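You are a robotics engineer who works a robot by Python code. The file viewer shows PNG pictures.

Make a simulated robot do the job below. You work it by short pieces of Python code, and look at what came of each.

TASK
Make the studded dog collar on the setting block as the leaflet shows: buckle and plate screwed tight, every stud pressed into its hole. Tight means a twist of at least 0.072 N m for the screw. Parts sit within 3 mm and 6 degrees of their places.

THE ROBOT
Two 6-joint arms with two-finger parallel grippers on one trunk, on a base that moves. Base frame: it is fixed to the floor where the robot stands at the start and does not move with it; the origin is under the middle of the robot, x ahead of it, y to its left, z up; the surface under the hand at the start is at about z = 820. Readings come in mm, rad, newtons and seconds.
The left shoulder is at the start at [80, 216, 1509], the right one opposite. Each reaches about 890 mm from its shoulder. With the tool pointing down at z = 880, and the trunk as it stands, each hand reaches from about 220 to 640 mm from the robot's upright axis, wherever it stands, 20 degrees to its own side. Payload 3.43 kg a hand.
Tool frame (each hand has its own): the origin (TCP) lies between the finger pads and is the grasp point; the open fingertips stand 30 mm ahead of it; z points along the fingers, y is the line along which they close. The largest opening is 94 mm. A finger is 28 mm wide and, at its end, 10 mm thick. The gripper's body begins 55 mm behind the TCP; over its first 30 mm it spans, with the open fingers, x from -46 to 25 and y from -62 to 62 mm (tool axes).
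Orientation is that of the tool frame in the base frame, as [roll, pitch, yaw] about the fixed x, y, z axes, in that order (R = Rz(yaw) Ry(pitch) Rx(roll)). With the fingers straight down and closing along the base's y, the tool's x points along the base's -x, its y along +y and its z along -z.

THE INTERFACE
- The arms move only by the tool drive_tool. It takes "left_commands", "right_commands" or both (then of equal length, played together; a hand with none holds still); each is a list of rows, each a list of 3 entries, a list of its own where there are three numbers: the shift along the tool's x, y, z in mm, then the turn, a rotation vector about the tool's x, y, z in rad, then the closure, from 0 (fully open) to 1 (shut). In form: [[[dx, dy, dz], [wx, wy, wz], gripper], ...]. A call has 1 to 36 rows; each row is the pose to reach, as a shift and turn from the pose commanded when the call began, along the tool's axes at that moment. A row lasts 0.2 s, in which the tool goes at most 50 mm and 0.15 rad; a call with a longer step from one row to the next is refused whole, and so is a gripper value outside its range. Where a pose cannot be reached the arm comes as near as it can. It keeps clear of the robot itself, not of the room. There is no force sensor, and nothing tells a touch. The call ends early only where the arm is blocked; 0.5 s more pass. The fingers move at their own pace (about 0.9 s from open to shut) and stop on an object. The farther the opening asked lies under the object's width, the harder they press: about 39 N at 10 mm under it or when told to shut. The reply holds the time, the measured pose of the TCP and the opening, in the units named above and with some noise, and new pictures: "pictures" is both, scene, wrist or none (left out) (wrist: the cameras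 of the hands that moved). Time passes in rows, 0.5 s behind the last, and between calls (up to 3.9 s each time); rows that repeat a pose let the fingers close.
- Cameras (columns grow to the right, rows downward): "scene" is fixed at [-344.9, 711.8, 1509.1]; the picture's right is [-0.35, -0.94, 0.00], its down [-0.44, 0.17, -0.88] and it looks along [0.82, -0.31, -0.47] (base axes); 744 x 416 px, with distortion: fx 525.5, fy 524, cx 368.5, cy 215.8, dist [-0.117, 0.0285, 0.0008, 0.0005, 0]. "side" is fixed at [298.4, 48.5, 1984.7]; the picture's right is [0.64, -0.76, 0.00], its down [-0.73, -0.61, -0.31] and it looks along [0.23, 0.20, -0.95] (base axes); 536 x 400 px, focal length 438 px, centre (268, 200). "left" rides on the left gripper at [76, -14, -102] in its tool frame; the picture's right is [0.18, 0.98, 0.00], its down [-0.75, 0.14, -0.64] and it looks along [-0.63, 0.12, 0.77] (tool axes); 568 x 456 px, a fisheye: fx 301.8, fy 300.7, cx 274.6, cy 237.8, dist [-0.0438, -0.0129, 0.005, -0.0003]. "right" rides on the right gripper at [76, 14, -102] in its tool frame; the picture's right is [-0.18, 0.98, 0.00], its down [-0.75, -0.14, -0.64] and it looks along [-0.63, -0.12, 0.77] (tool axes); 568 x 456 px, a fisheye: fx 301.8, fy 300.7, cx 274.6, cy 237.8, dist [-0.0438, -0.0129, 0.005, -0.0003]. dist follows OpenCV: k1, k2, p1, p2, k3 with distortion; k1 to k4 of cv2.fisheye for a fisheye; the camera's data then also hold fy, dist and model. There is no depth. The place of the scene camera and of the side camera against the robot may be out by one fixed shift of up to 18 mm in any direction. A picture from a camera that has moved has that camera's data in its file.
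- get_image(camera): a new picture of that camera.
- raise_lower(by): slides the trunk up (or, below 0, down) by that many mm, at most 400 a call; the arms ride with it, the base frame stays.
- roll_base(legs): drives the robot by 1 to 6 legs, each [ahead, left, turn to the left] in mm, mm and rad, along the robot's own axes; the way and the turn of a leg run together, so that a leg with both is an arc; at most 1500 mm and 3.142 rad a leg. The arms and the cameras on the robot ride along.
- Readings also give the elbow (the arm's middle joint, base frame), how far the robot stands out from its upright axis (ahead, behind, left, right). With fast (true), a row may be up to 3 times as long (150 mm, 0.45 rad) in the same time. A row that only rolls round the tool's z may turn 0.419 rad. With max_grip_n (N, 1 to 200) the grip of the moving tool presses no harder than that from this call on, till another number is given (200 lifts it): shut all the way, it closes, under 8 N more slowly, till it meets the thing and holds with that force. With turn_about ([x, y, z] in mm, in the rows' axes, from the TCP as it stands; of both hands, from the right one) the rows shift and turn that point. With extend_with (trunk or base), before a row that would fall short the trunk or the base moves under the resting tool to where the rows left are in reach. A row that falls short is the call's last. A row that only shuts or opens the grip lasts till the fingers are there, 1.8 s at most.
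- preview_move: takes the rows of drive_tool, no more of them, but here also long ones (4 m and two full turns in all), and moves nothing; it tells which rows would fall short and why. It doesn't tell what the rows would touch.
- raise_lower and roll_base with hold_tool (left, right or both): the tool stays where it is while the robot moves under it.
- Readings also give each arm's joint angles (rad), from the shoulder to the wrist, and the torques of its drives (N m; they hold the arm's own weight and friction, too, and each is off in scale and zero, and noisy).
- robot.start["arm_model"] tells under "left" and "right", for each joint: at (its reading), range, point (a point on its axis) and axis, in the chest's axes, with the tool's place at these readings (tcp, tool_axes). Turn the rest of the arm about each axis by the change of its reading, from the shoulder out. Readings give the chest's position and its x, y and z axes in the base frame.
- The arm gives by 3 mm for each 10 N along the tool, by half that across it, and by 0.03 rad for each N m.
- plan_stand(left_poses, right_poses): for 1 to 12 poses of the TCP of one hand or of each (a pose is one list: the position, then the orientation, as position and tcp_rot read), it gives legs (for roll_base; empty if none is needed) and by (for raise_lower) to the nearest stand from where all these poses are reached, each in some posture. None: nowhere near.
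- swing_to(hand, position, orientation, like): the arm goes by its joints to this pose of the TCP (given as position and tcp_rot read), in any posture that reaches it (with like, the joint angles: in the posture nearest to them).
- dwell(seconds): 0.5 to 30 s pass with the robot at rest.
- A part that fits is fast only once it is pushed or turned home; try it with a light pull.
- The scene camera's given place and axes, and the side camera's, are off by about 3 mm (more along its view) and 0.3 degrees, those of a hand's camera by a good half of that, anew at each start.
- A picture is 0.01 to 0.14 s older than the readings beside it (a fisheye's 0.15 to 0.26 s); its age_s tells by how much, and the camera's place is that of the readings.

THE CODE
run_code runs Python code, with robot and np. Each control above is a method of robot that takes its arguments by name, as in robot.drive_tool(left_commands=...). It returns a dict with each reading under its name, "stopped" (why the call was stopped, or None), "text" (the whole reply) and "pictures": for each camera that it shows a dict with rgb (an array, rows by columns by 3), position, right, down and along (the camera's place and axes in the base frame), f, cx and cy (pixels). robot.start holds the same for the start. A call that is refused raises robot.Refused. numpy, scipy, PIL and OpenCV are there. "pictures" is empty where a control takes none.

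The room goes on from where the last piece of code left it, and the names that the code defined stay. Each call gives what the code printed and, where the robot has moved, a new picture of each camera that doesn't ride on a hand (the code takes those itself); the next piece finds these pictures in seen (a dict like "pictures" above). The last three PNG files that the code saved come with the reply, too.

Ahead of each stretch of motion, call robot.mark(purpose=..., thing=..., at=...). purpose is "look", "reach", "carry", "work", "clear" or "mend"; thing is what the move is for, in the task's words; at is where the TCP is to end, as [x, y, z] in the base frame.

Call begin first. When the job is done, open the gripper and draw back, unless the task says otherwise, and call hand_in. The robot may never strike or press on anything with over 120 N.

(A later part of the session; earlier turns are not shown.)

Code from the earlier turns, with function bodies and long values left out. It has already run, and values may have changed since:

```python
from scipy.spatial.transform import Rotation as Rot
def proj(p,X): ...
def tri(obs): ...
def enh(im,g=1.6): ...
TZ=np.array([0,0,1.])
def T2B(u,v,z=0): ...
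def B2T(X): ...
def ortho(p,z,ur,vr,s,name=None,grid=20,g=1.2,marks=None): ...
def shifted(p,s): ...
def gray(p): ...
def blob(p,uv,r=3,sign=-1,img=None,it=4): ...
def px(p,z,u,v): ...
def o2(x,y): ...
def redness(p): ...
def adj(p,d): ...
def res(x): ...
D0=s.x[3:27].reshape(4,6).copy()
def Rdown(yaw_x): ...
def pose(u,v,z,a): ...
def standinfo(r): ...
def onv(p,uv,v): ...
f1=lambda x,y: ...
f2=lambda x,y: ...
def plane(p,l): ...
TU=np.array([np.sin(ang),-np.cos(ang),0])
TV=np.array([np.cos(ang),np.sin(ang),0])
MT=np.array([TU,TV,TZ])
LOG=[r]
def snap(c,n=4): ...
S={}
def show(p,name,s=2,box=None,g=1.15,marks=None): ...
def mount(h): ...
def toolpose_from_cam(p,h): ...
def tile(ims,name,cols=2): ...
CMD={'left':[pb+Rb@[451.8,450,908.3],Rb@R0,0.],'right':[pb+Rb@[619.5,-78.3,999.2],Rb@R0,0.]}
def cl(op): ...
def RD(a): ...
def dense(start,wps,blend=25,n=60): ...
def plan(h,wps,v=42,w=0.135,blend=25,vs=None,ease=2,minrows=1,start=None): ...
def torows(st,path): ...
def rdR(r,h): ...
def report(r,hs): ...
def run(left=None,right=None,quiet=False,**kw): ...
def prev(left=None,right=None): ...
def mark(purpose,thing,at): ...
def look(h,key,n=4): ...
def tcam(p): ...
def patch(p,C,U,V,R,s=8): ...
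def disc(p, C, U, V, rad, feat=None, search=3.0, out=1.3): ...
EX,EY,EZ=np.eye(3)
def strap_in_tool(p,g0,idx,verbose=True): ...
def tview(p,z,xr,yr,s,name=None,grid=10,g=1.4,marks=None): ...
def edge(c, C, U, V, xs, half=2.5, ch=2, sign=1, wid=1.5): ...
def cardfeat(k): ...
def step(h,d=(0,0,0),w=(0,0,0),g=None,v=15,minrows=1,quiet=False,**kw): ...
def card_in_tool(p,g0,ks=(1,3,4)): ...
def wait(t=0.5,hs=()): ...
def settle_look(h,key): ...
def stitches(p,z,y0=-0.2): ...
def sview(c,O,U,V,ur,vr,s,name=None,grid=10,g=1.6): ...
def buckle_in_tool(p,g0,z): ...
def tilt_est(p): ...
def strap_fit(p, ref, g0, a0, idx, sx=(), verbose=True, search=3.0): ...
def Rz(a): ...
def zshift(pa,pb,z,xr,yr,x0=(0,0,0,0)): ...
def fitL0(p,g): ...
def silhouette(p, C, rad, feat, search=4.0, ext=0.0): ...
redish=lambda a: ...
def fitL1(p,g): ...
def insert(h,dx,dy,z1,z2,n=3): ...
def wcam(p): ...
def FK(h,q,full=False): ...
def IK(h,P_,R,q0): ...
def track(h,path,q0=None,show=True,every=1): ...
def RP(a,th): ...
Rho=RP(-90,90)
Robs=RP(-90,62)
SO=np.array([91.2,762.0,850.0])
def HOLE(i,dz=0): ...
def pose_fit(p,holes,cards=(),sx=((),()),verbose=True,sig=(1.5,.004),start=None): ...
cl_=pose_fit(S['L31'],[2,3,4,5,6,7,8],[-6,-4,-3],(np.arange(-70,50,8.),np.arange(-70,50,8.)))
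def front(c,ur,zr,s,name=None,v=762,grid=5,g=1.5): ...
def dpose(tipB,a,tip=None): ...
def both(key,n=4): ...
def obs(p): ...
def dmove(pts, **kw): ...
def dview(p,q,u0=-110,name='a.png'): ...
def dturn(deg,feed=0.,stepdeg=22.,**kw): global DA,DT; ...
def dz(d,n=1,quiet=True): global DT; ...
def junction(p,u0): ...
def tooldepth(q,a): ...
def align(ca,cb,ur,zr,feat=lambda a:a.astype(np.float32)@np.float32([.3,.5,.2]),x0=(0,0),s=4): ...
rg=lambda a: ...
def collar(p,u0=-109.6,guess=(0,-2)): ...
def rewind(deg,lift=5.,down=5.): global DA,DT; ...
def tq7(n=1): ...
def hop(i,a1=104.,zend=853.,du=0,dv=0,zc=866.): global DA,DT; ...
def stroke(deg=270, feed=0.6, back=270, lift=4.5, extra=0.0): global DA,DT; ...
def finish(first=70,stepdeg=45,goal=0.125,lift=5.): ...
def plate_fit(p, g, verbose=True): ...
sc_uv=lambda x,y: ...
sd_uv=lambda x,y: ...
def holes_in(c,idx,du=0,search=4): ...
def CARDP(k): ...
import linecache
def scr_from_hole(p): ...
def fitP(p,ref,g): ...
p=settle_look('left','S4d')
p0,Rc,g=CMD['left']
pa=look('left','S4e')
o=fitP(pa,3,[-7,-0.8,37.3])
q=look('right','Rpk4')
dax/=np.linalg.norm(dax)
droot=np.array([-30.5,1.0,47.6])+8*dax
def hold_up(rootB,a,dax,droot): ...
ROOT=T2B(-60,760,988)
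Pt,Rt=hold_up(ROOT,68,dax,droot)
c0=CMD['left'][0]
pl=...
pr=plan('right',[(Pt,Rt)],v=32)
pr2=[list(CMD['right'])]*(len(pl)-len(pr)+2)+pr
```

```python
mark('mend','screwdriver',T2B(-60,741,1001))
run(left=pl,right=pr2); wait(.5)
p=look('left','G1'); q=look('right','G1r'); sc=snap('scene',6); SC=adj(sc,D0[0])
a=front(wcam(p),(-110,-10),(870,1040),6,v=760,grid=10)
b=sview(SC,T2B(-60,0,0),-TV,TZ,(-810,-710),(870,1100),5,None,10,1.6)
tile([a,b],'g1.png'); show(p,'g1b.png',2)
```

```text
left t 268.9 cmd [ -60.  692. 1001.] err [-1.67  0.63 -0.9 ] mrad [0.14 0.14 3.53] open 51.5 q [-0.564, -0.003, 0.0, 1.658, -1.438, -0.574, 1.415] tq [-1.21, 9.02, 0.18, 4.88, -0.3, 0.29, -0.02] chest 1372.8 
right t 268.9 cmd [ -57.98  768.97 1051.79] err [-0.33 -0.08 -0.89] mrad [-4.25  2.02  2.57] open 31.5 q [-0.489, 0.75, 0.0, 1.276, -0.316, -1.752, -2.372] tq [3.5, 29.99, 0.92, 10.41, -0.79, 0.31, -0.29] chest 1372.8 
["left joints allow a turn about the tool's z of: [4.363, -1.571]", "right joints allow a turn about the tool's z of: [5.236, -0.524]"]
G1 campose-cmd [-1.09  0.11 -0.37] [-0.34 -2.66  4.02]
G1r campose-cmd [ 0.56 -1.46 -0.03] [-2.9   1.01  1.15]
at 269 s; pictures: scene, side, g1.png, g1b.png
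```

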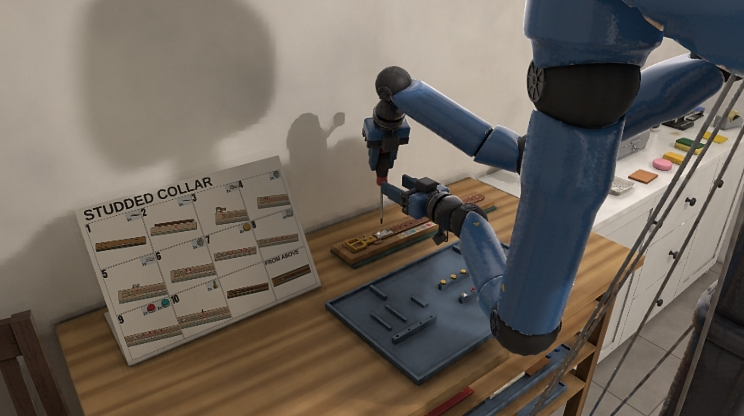

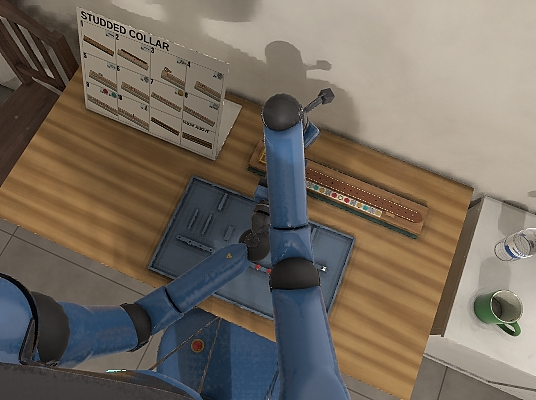

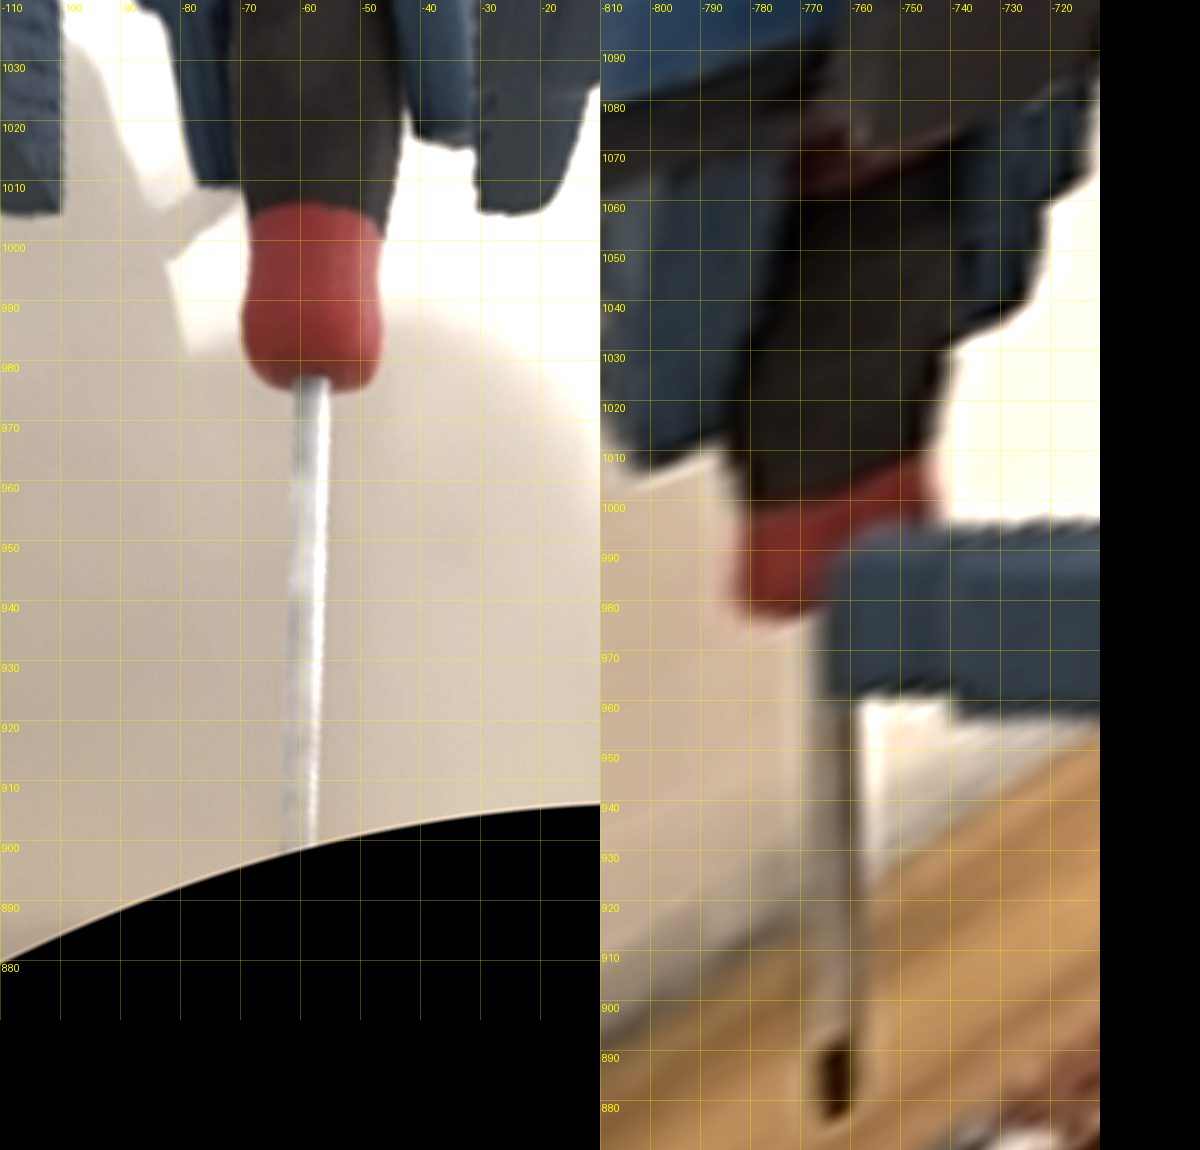

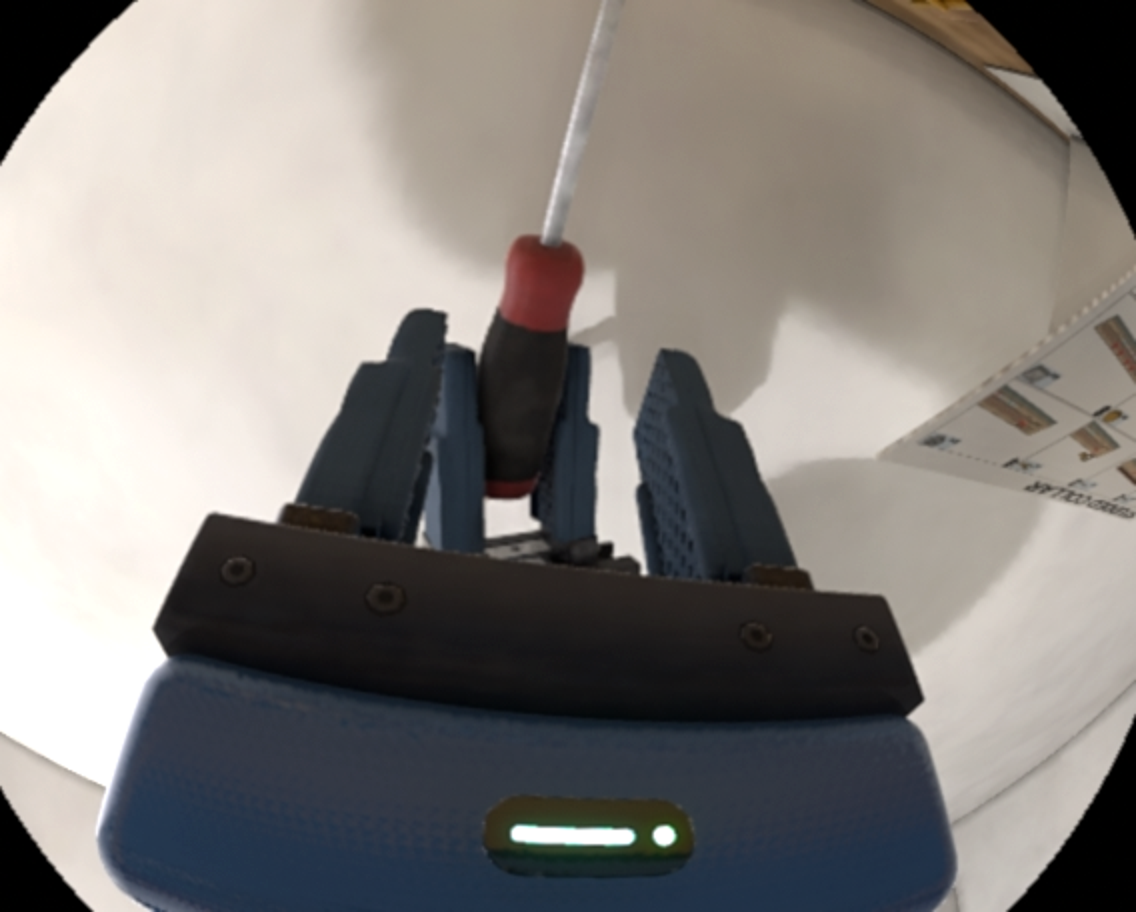

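```python
Rg=Rho@Rot.from_rotvec([0,0,0.024]).as_matrix()
mark('mend','screwdriver',T2B(-56.7,745,998.7))
pl=plan('left',[(T2B(-57.2,715,998.7),Rg,cl(46)),(T2B(-56.7,745,998.7),Rg,cl(42))],v=16,blend=10)
run(left=pl); p=settle_look('left','G2')
tile([tview(S['L30'],21.5,(-70,95),(-40,40),7,g=2),tview(p,21.5,(-70,95),(-40,40),7,g=2)],'g2.png',1)
```

```text
left t 271.2 cmd [-56.7 745.  998.7] err [-0.85 -0.36 -2.3 ] mrad [-2.04  3.72  4.55] open 47.5 q [-0.499, 0.131, 0.0, 1.489, -1.48, -0.508, 1.44] tq [-1.19, 11.29, 0.7, 5.83, -0.22, 0.2, 0.0] chest 1372.8 
["left joints allow a turn about the tool's z of: [4.363, -1.571]"]
G2 campose-cmd [-1.85  0.49 -0.59] [-2.48  3.61  5.76]
at 272 s; pictures: scene, side, g2.png
```

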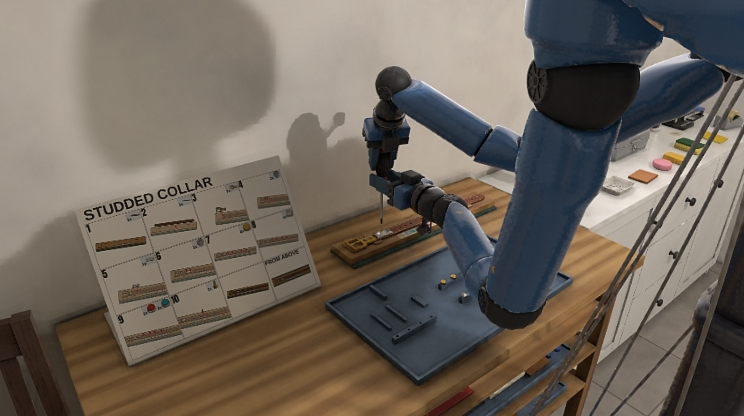

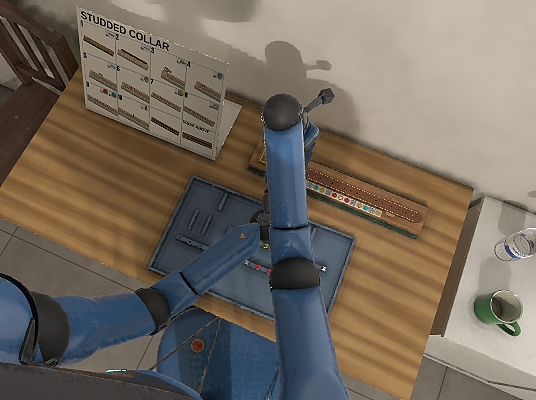

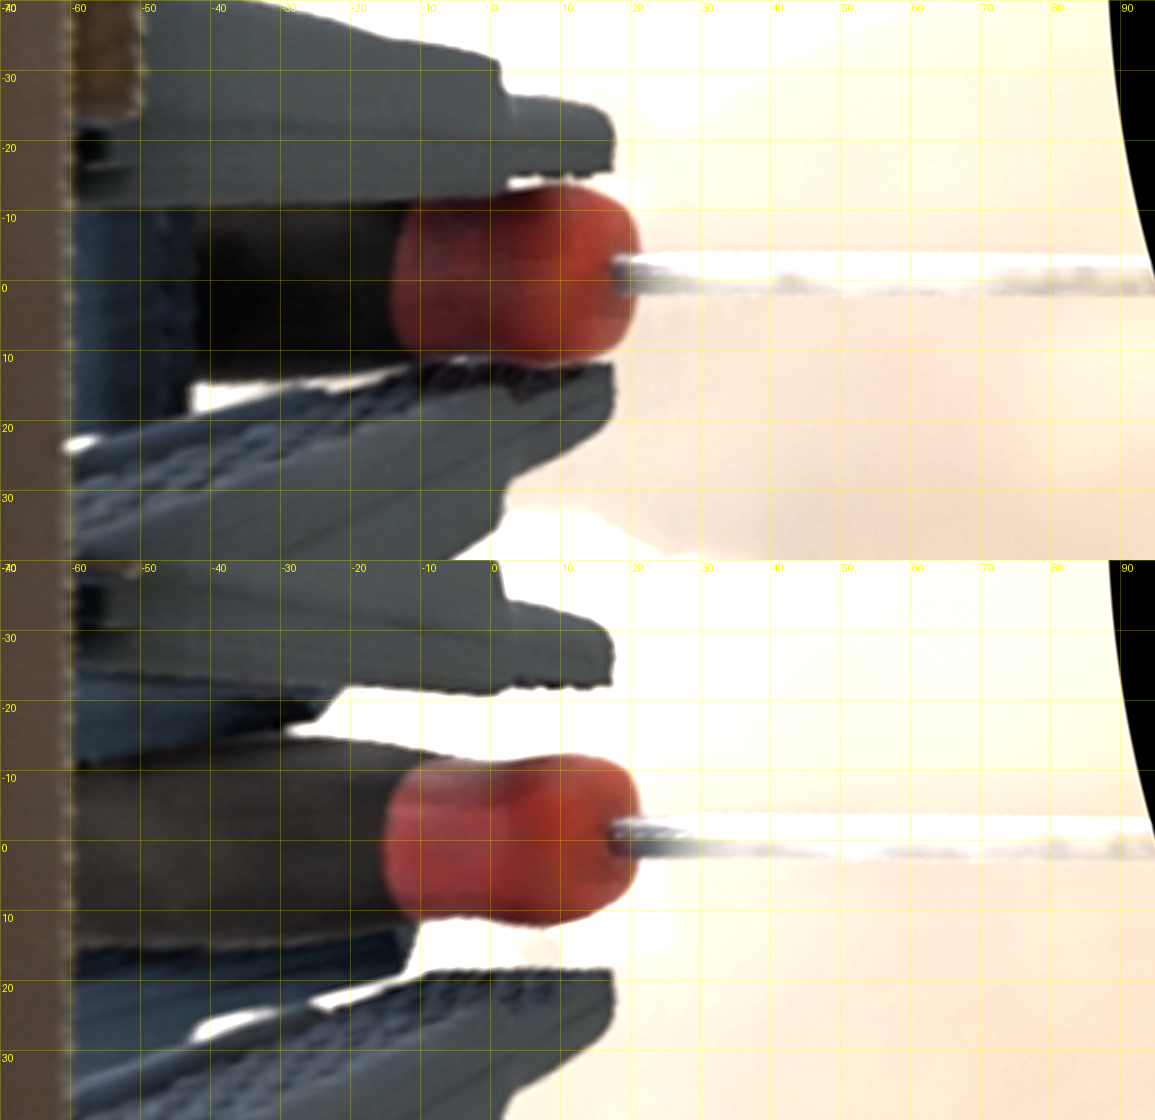

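```python
PL,RL,_=CMD['left']
run(left=[[PL+RL@[0,.5,0],RL,CMD['left'][2]],[PL+RL@[0,.5,0],RL,1.0]],max_grip_n=200)
assert 24<LOG[-1]['left_opening']<31
run(right=[[CMD['right'][0],CMD['right'][1],cl(45)]])
PL,RL,_=CMD['left']
A=PL+RL@[0,0,19]; d=RL[:,0]; xr=TV-d*(TV@d); xr/=np.linalg.norm(xr); RR=np.c_[xr,np.cross(d,xr),d]
PR=A-50*d-0.8*TU; print(B2T(PR))
pr=plan('right',[(PR,RR,cl(44))],v=8,w=0.11)
print([ (MT@(x[0]-A)).round(1) for x in pr]); r=prev(right=pr)
assert 'every row' in r['text']
run(right=pr); q=settle_look('right','G3r'); p=look('left','G3')
tile([sview(tcam(S['R15']),[0,0,0],EY,-EZ,(-45,45),(-190,50),4.5,g=1.8),sview(tcam(q),[0,0,0],EY,-EZ,(-45,45),(-190,50),4.5,g=1.8),tview(p,21.5,(-70,95),(-40,40),6.5,g=2).rotate(-90,expand=True)],'g3.png',3)
show(q,'g3b.png',3,(150,80,420,330),1.5)
```

```text
left t 272.8 cmd [-57.2  745.   998.71] err [-0.67  0.99 -0.91] mrad [-3.12  2.6   7.57] open 24.4 q [-0.499, 0.133, 0.0, 1.491, -1.473, -0.508, 1.435] tq [-1.23, 10.87, 0.42, 4.86, -0.26, 0.37, 0.0] chest 1372.8 
["left joints allow a turn about the tool's z of: [4.363, -1.571]"]
right t 273.8 cmd [ -57.98  768.97 1051.79] err [ 0.42  0.32 -1.09] mrad [-4.93  0.31  1.78] open 45.1 q [-0.489, 0.75, 0.0, 1.276, -0.318, -1.752, -2.374] tq [3.13, 29.53, 0.7, 10.15, -0.5, 0.26, -0.28] chest 1372.8 
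["right joints allow a turn about the tool's z of: [5.236, -0.524]"]
[ -56.8  764.  1048.7]
[array([-0.7,  4.6, 52.8]), array([-0.5,  3.8, 52.4]), array([-0.3,  2.9, 51.8]), array([-0.1,  2. , 51.2]), array([ 0.2,  1. , 50.6]), array([ 0.3,  0.3, 50.2]), array([ 0.4,  0. , 50. ])]
preview 7 rows: every row is in reach
right t 275.8 cmd [ -56.8  764.  1048.7] err [-1.83 -0.34 -0.4 ] mrad [-4.    1.6  -1.47] open 44.4 q [-0.384, 0.925, 0.0, 0.977, 0.026, -1.897, -2.751] tq [2.83, 32.79, 0.52, 9.56, -0.09, -0.06, -0.2] chest 1372.8 
["right joints allow a turn about the tool's z of: [5.76, -0.175]"]
G3r campose-cmd [-1.12  0.72  0.34] [-3.23  1.47  0.37]
G3 campose-cmd [-1.37 -0.01  0.03] [-2.98  2.93  5.89]
at 276 s; pictures: scene, side, g3.png, g3b.png
```

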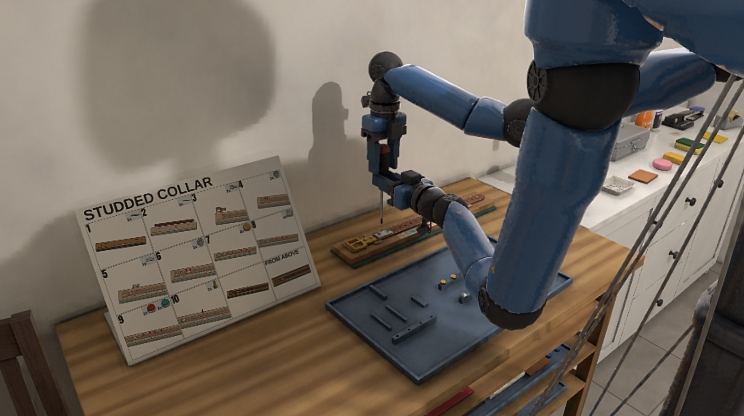

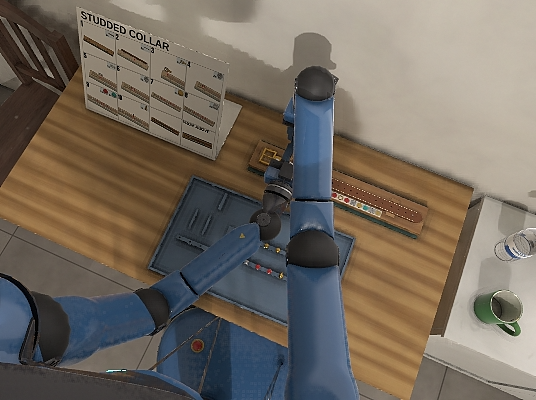

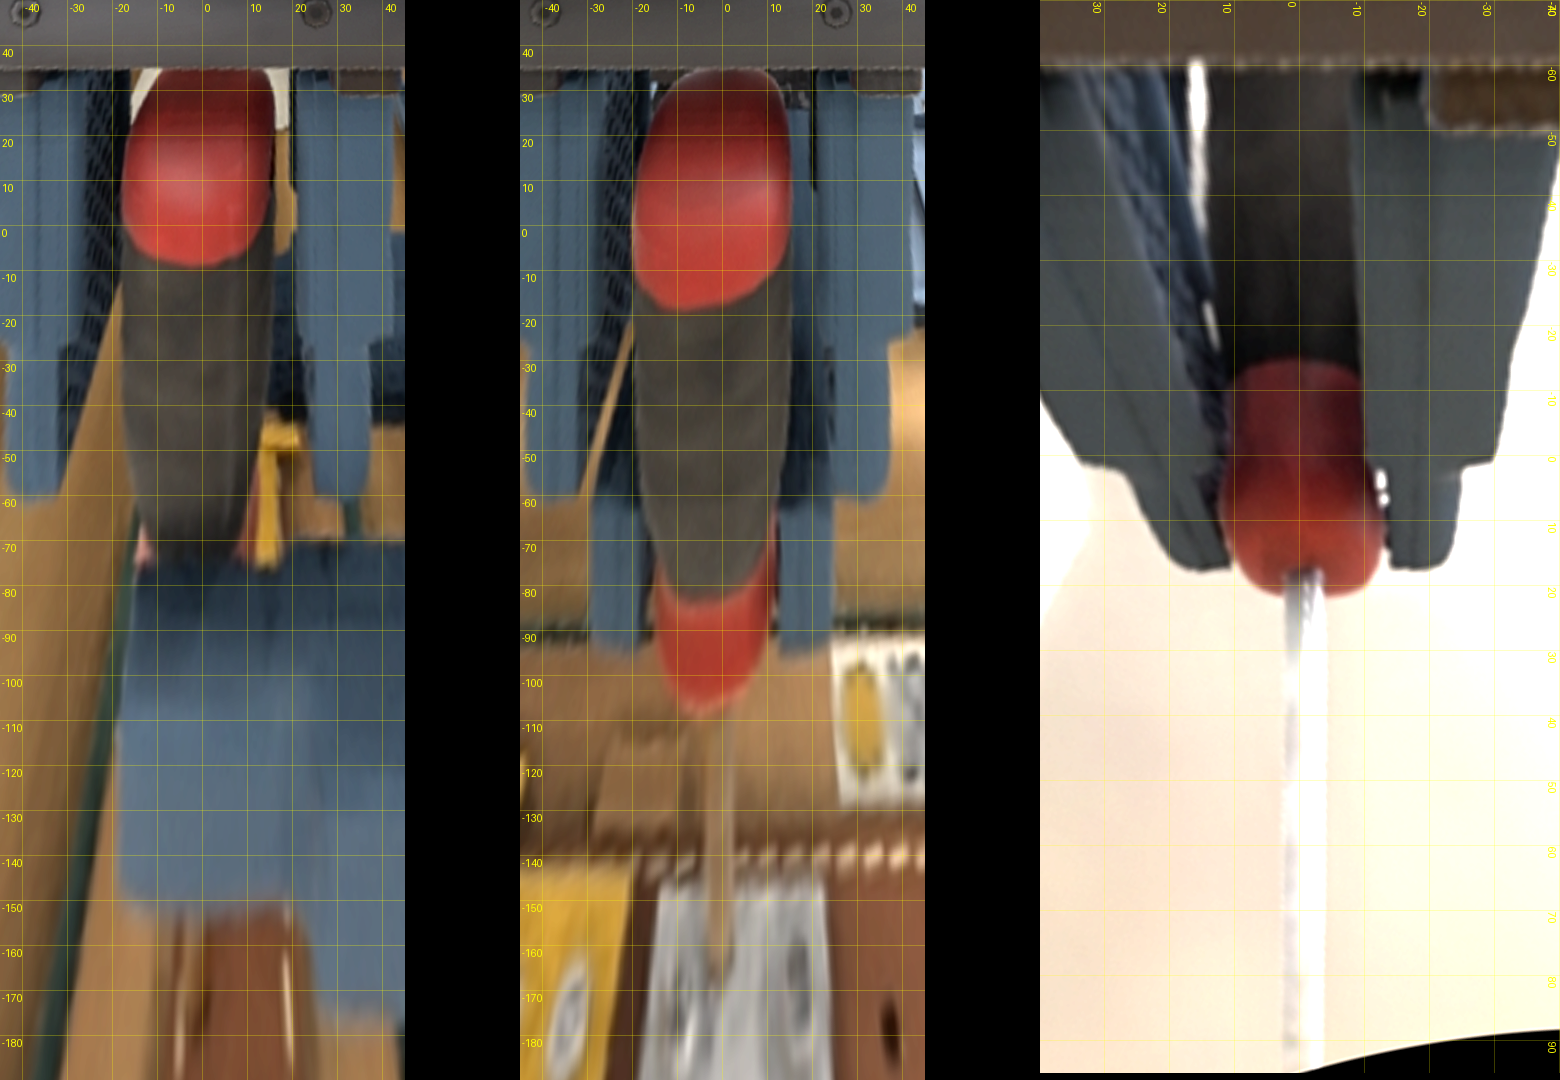

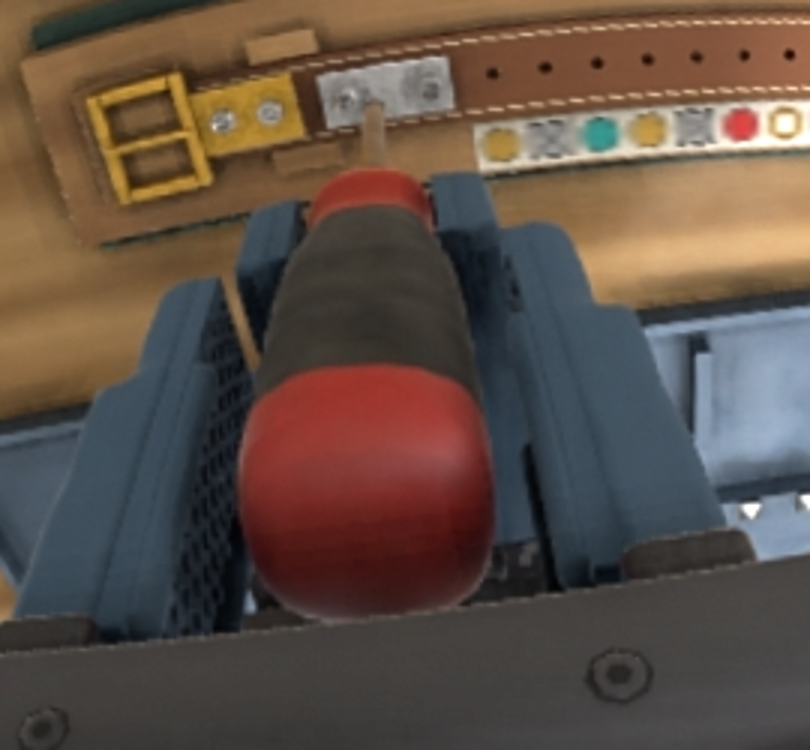

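```python
sc=snap('scene',12); SC=adj(sc,D0[0]); S['sc_g3']=sc
tR,RRm=toolpose_from_cam(wcam(q),'right'); print(B2T(tR))
ax=[tR+RRm@[0,0,z] for z in(-37,0,30,70,120,172.8)]
a=show(SC,'t.png',11,(355,130,410,230),1.7,proj(SC,ax))
b=sview(tcam(q),[0,0,172],EX,-EY,(-40,20),(-25,25),14,grid=5,g=1.5)
tile([a,b],'g4.png')
print(B2T(SC['position']))
```

```text
[ -57.72  764.42 1049.03]
[-770.9  -113.3  1504.21]
at 276 s; pictures: t.png, g4.png
```

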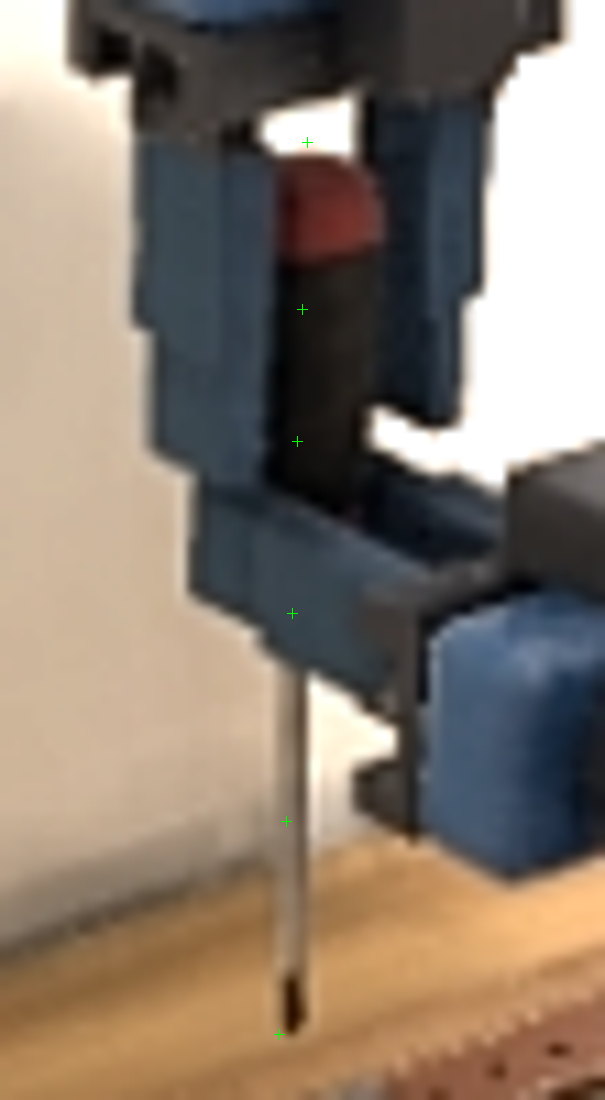

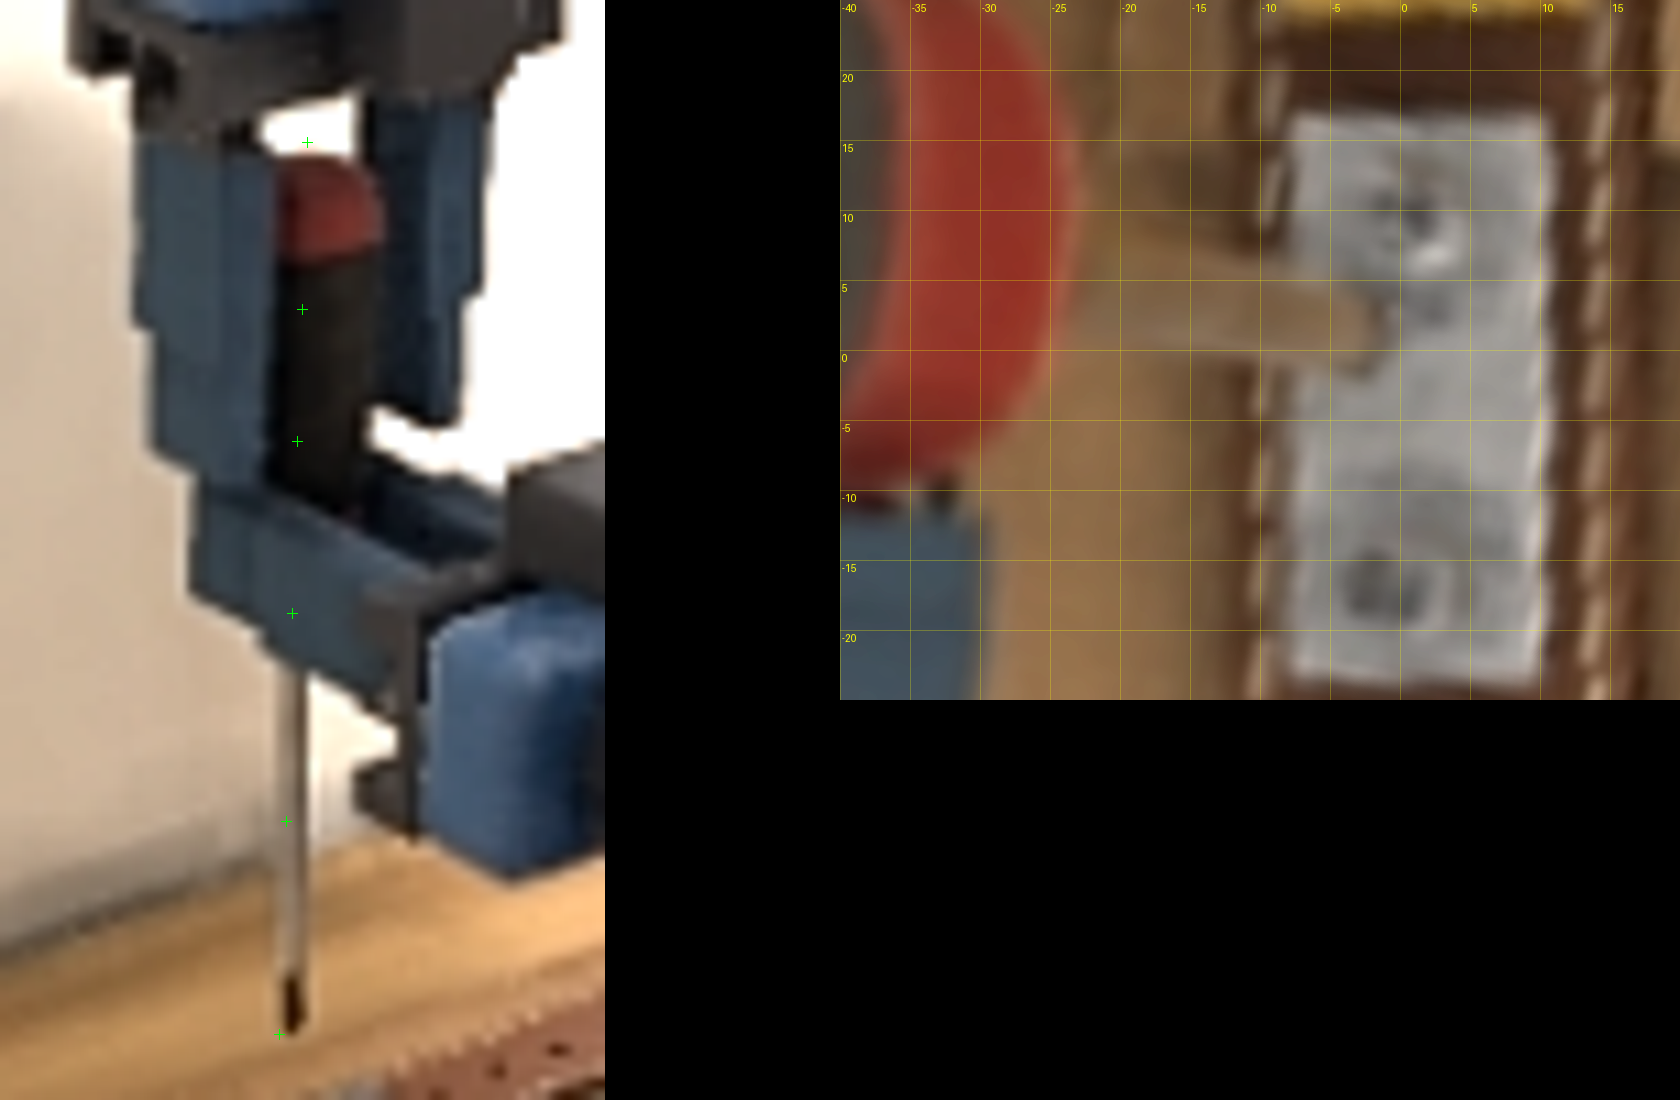

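```python
step('right',(2.8,-1.3,0),(-0.003,-0.027,0),v=3,minrows=2)
q=settle_look('right','G5r')
tile([sview(tcam(S['m0r']),[0,0,0],EY,-EZ,(-45,45),(-190,50),4.5,g=1.8),sview(tcam(q),[0,0,0],EY,-EZ,(-45,45),(-190,50),4.5,g=1.8),sview(tcam(q),[0,0,172],EX,-EY,(-25,15),(-15,15),14,grid=5,g=1.5)],'g5.png',3)
```

```text
right t 277.0 cmd [ -58.1   766.8  1048.73] err [-1.01 -0.91 -0.53] mrad [ 2.99  0.59 -0.09] open 44.4 q [-0.382, 0.951, 0.0, 0.929, 0.031, -1.895, -2.751] tq [3.52, 32.53, 1.17, 9.86, 0.01, -0.11, -0.25] chest 1372.8 
["right joints allow a turn about the tool's z of: [5.76, -0.175]"]
G5r campose-cmd [-0.88 -0.72  1.32] [ 1.07  1.74 -0.56]
at 278 s; pictures: scene, side, g5.png
```

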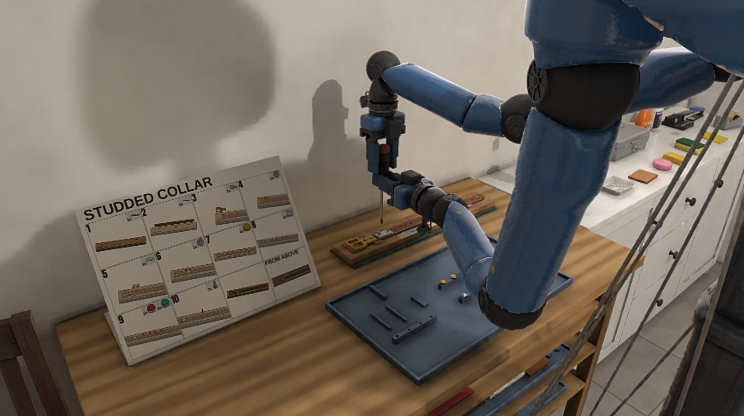

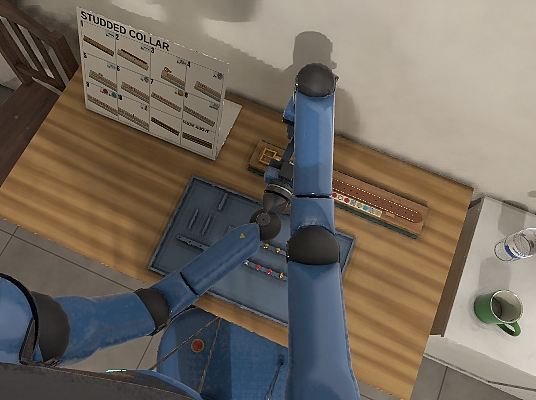

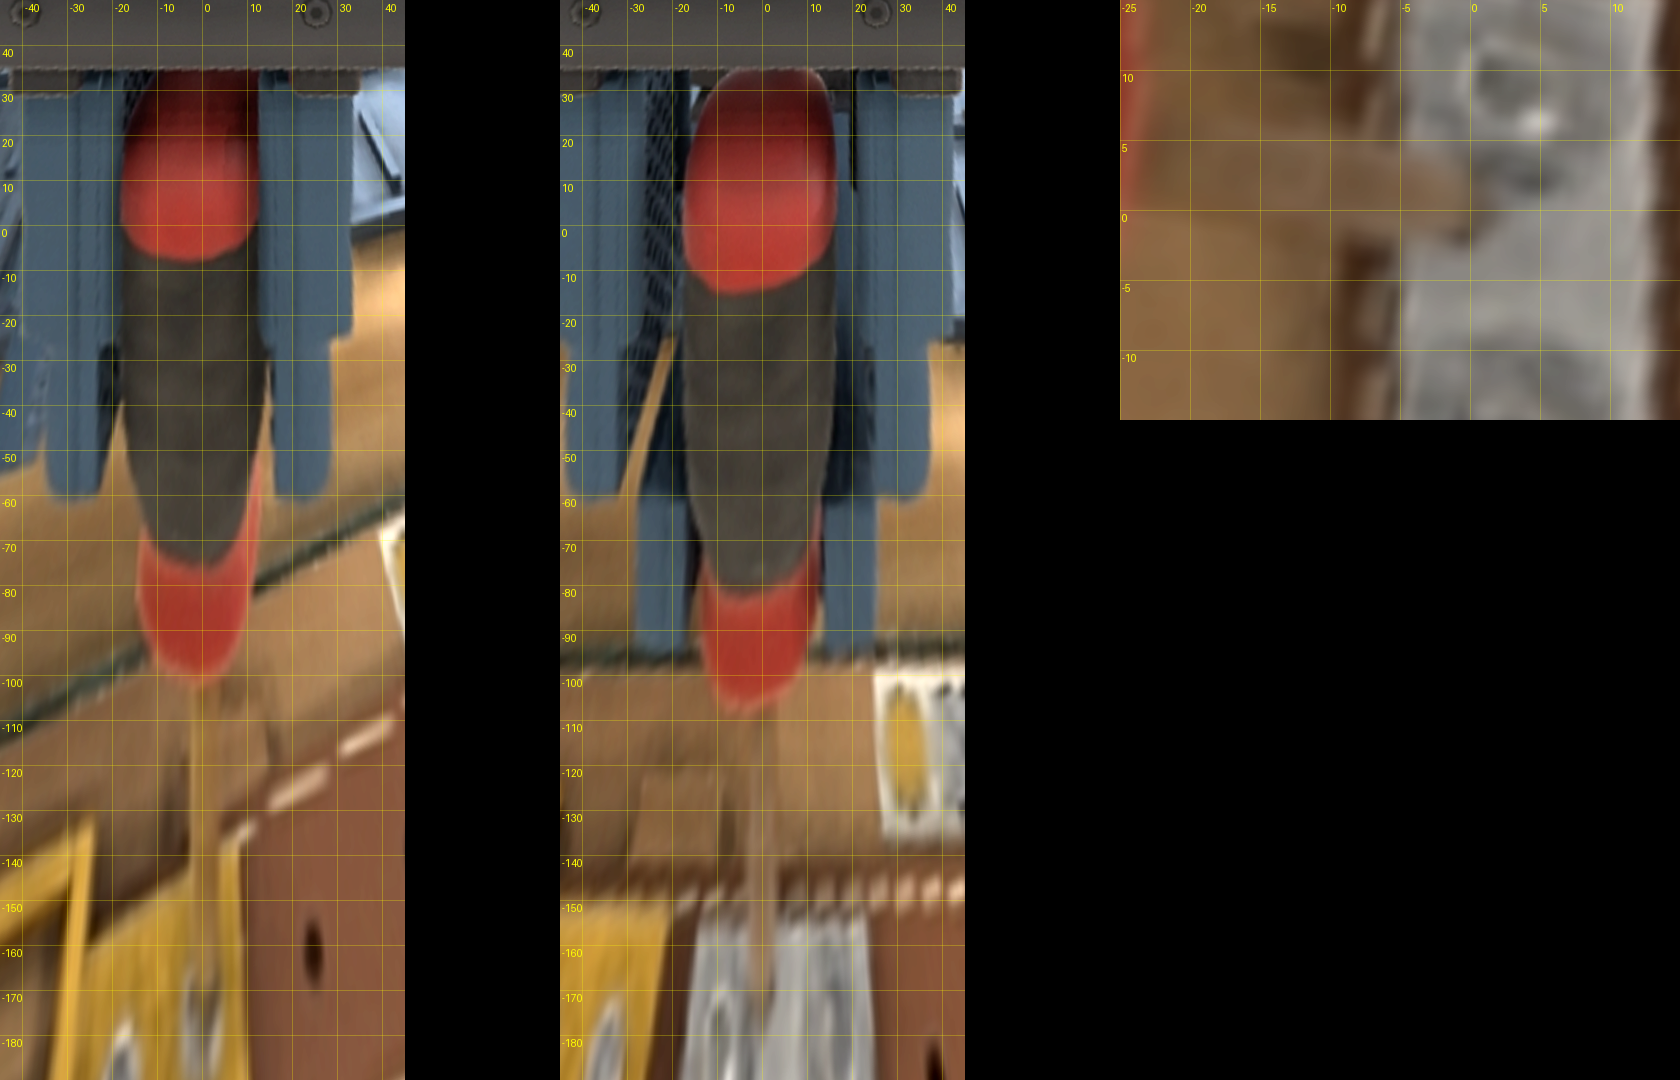

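```python
step('right',(1.5,-0.3,0),(0,0,0.11),v=3,minrows=2,quiet=True)
run(right=[[CMD['right'][0],CMD['right'][1],1.0]],max_grip_n=200)
HO_R2=[CMD['right'][0].copy(),CMD['right'][1].copy()]; HO_L2=[CMD['left'][0].copy(),CMD['left'][1].copy()]
assert 27<LOG[-1]['right_opening']<34
S['G6']=snap('left',4)
tobs2=T2B(-60,688.5,934)
mark('clear','screwdriver',tobs2)
run(left=[[CMD['left'][0],CMD['left'][1],cl(50)]])
pl=plan('left',[(T2B(-57.2,697,998.7),None,cl(55)),(tobs2,Robs,cl(70))],blend=15,vs=[20,30])
rr=prev(left=pl); assert 'every row' in rr['text']
run(left=pl)
p=settle_look('left','O1'); q=look('right','O1r'); print(LOG[-1]['right_opening'])
tile([sview(tcam(S['m0r']),[0,0,0],EY,-EZ,(-45,45),(-190,50),4.5,g=1.8),sview(tcam(q),[0,0,0],EY,-EZ,(-45,45),(-190,50),4.5,g=1.8),sview(tcam(q),[0,0,172],EX,-EY,(-25,15),(-15,15),14,grid=5,g=1.5)],'g6.png',3)
cl_old=cl_
cl_=pose_fit(p,[4,5,6,7,8,9,10],[-6,-4,-3],(np.arange(-30,80,8.),np.arange(-30,80,8.)))
cr_=pose_fit(q,[4,5,6,7,8,9],[-6,-4,-3],(np.arange(-30,80,8.),np.arange(-30,80,8.)))
def front(c,ur,zr,s,name=None,v=None,grid=5,g=1.5): return sview(c,T2B(0,SO[1] if v is None else v,0),TU,TZ,ur,zr,s,name,grid,g)
front(cl_,(-105,-15),(843,900),16,'g7.png')
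```

```text
["right joints allow a turn about the tool's z of: [5.585, -0.349]"]
right t 279.4 cmd [ -58.4   768.3  1048.69] err [-1.46 -0.41  0.71] mrad [-3.42 -4.98  4.11] open 29.7 q [-0.384, 0.963, 0.0, 0.902, 0.028, -1.888, -2.644] tq [0.91, 33.79, 0.86, 9.66, 0.93, 0.32, -0.18] chest 1372.8 
["right joints allow a turn about the tool's z of: [5.585, -0.349]"]
left t 280.5 cmd [-57.2  745.   998.71] err [-1.71  1.72 -1.71] mrad [-4.42  0.41 -4.42] open 50.2 q [-0.496, 0.129, 0.0, 1.496, -1.463, -0.499, 1.426] tq [-0.56, 11.6, -0.2, 5.22, -0.39, 0.32, 0.04] chest 1372.8 
["left joints allow a turn about the tool's z of: [4.363, -1.571]"]
preview 8 rows: every row is in reach
left t 283.0 cmd [-60.  688.5 934. ] err [-0.7  0.4 -0.2] mrad [-0.09  3.57 -3.17] open 70.6 q [-0.532, 0.049, 0.0, 1.689, -0.653, -0.834, 0.74] tq [-0.77, 9.49, -0.16, 5.15, -0.16, 0.97, -0.06] chest 1372.8 
["left joints allow a turn about the tool's z of: [3.665, -2.269]"]
O1 campose-cmd [0.91 0.12 0.51] [ 0.48  2.56 -3.54]
O1r campose-cmd [-1.21  0.14 -0.89] [-1.19 -0.37  2.31]
29.7
posefit left [ 0.1   1.08 -0.3 ] [1.38 0.09 2.56] 7 10 rms 0.99
posefit right [ 0.79 -0.55  0.51] [-7.3  -1.57  4.96] 9 28 rms 1.07
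at 283 s; pictures: scene, side, g6.png, g7.png
```

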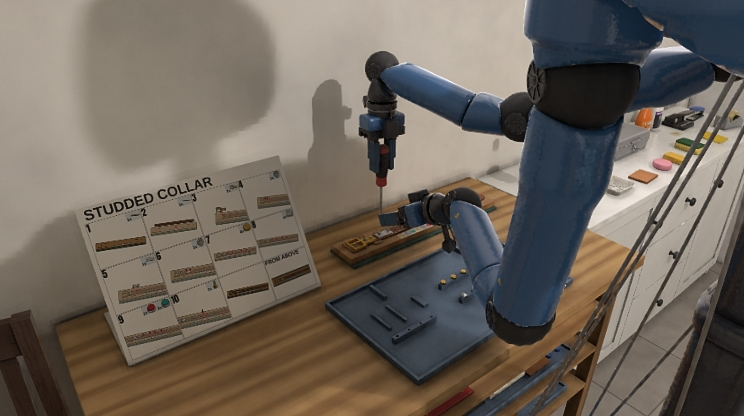

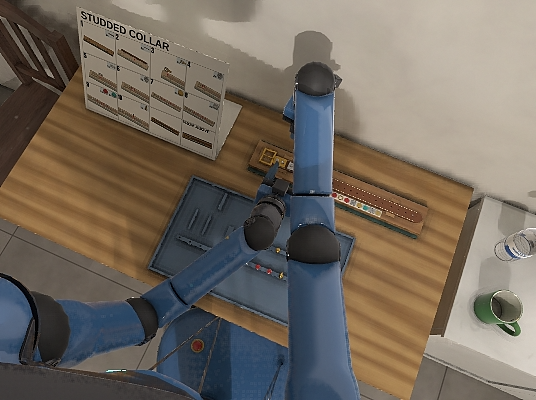

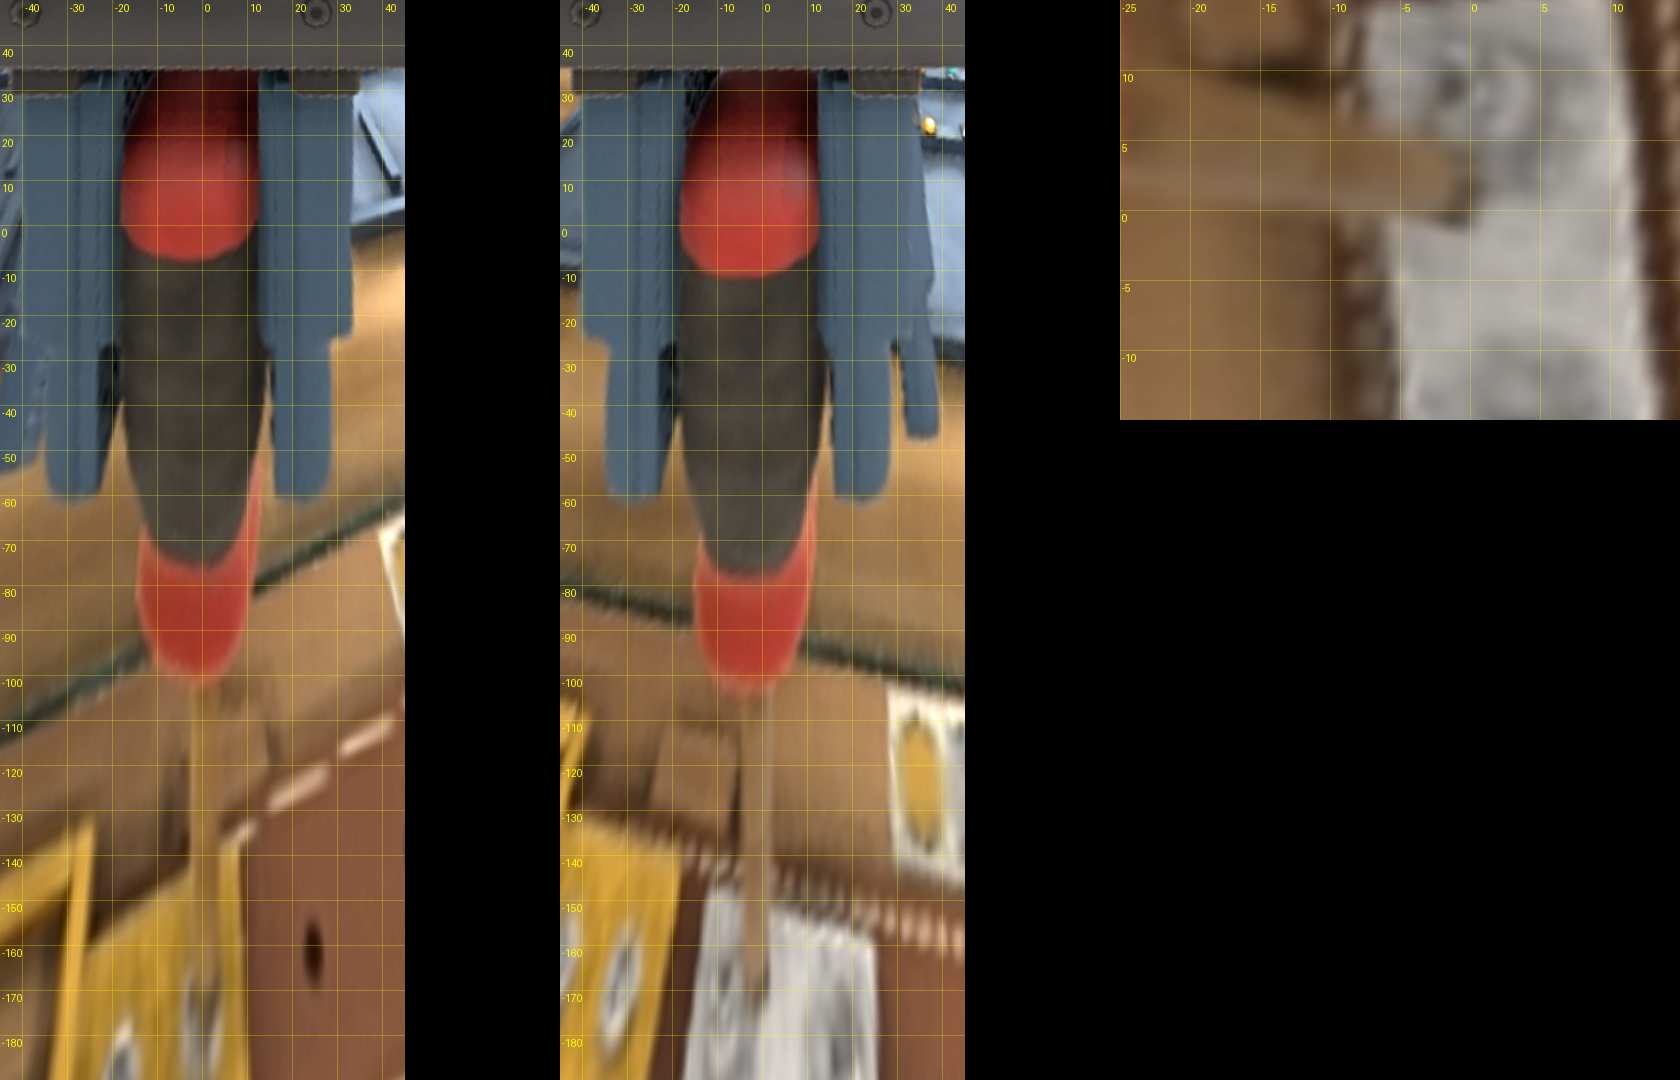

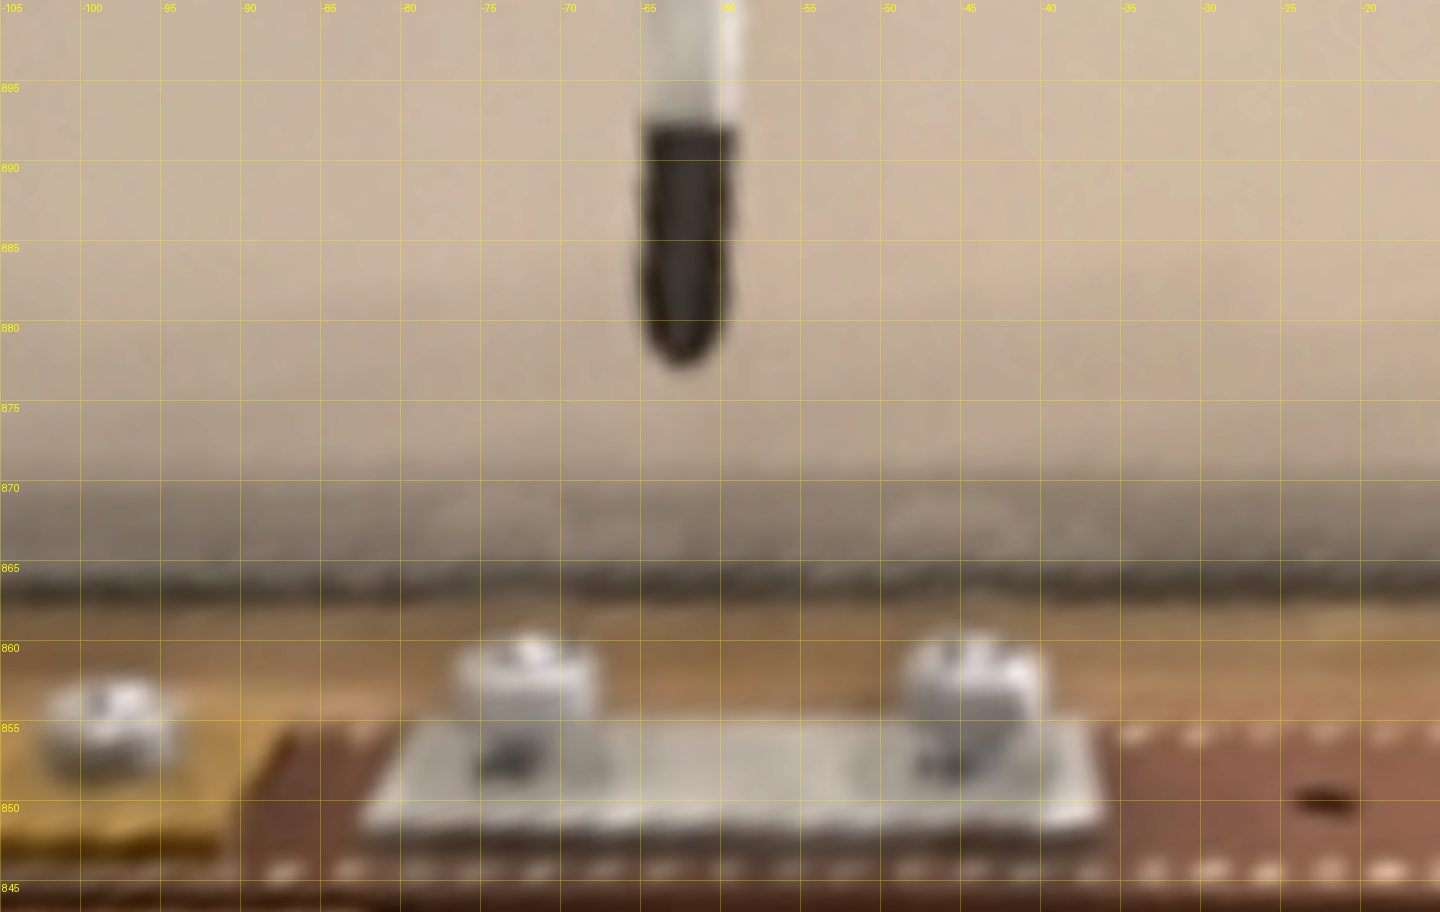

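```python
t_,R_=toolpose_from_cam(cr_,'right')
X,e=tri([(cl_,proj(cl_,T2B(-62.3,SO[1],876.9))),(cr_,proj(tcam(q),[0.2,-1.7,172.0]))]); print(B2T(X),e,R_.T@(X-t_),B2T(t_))
print('by command',CMD['right'][1].T@(X-CMD['right'][0]))
sview(tcam(q),[0,0,172],EX,-EY,(-15,10),(-10,10),30,'g8.png',grid=5,g=1.5)
```

```text
[-62.88 760.71 876.1 ] [array([0.33, 0.1 ]), array([ 0.23, -0.08])] [ -0.01  -1.53 172.92] [ -58.11  766.73 1048.85]
by command [ -3.    -0.53 172.8 ]
at 283 s; pictures: g8.png
```

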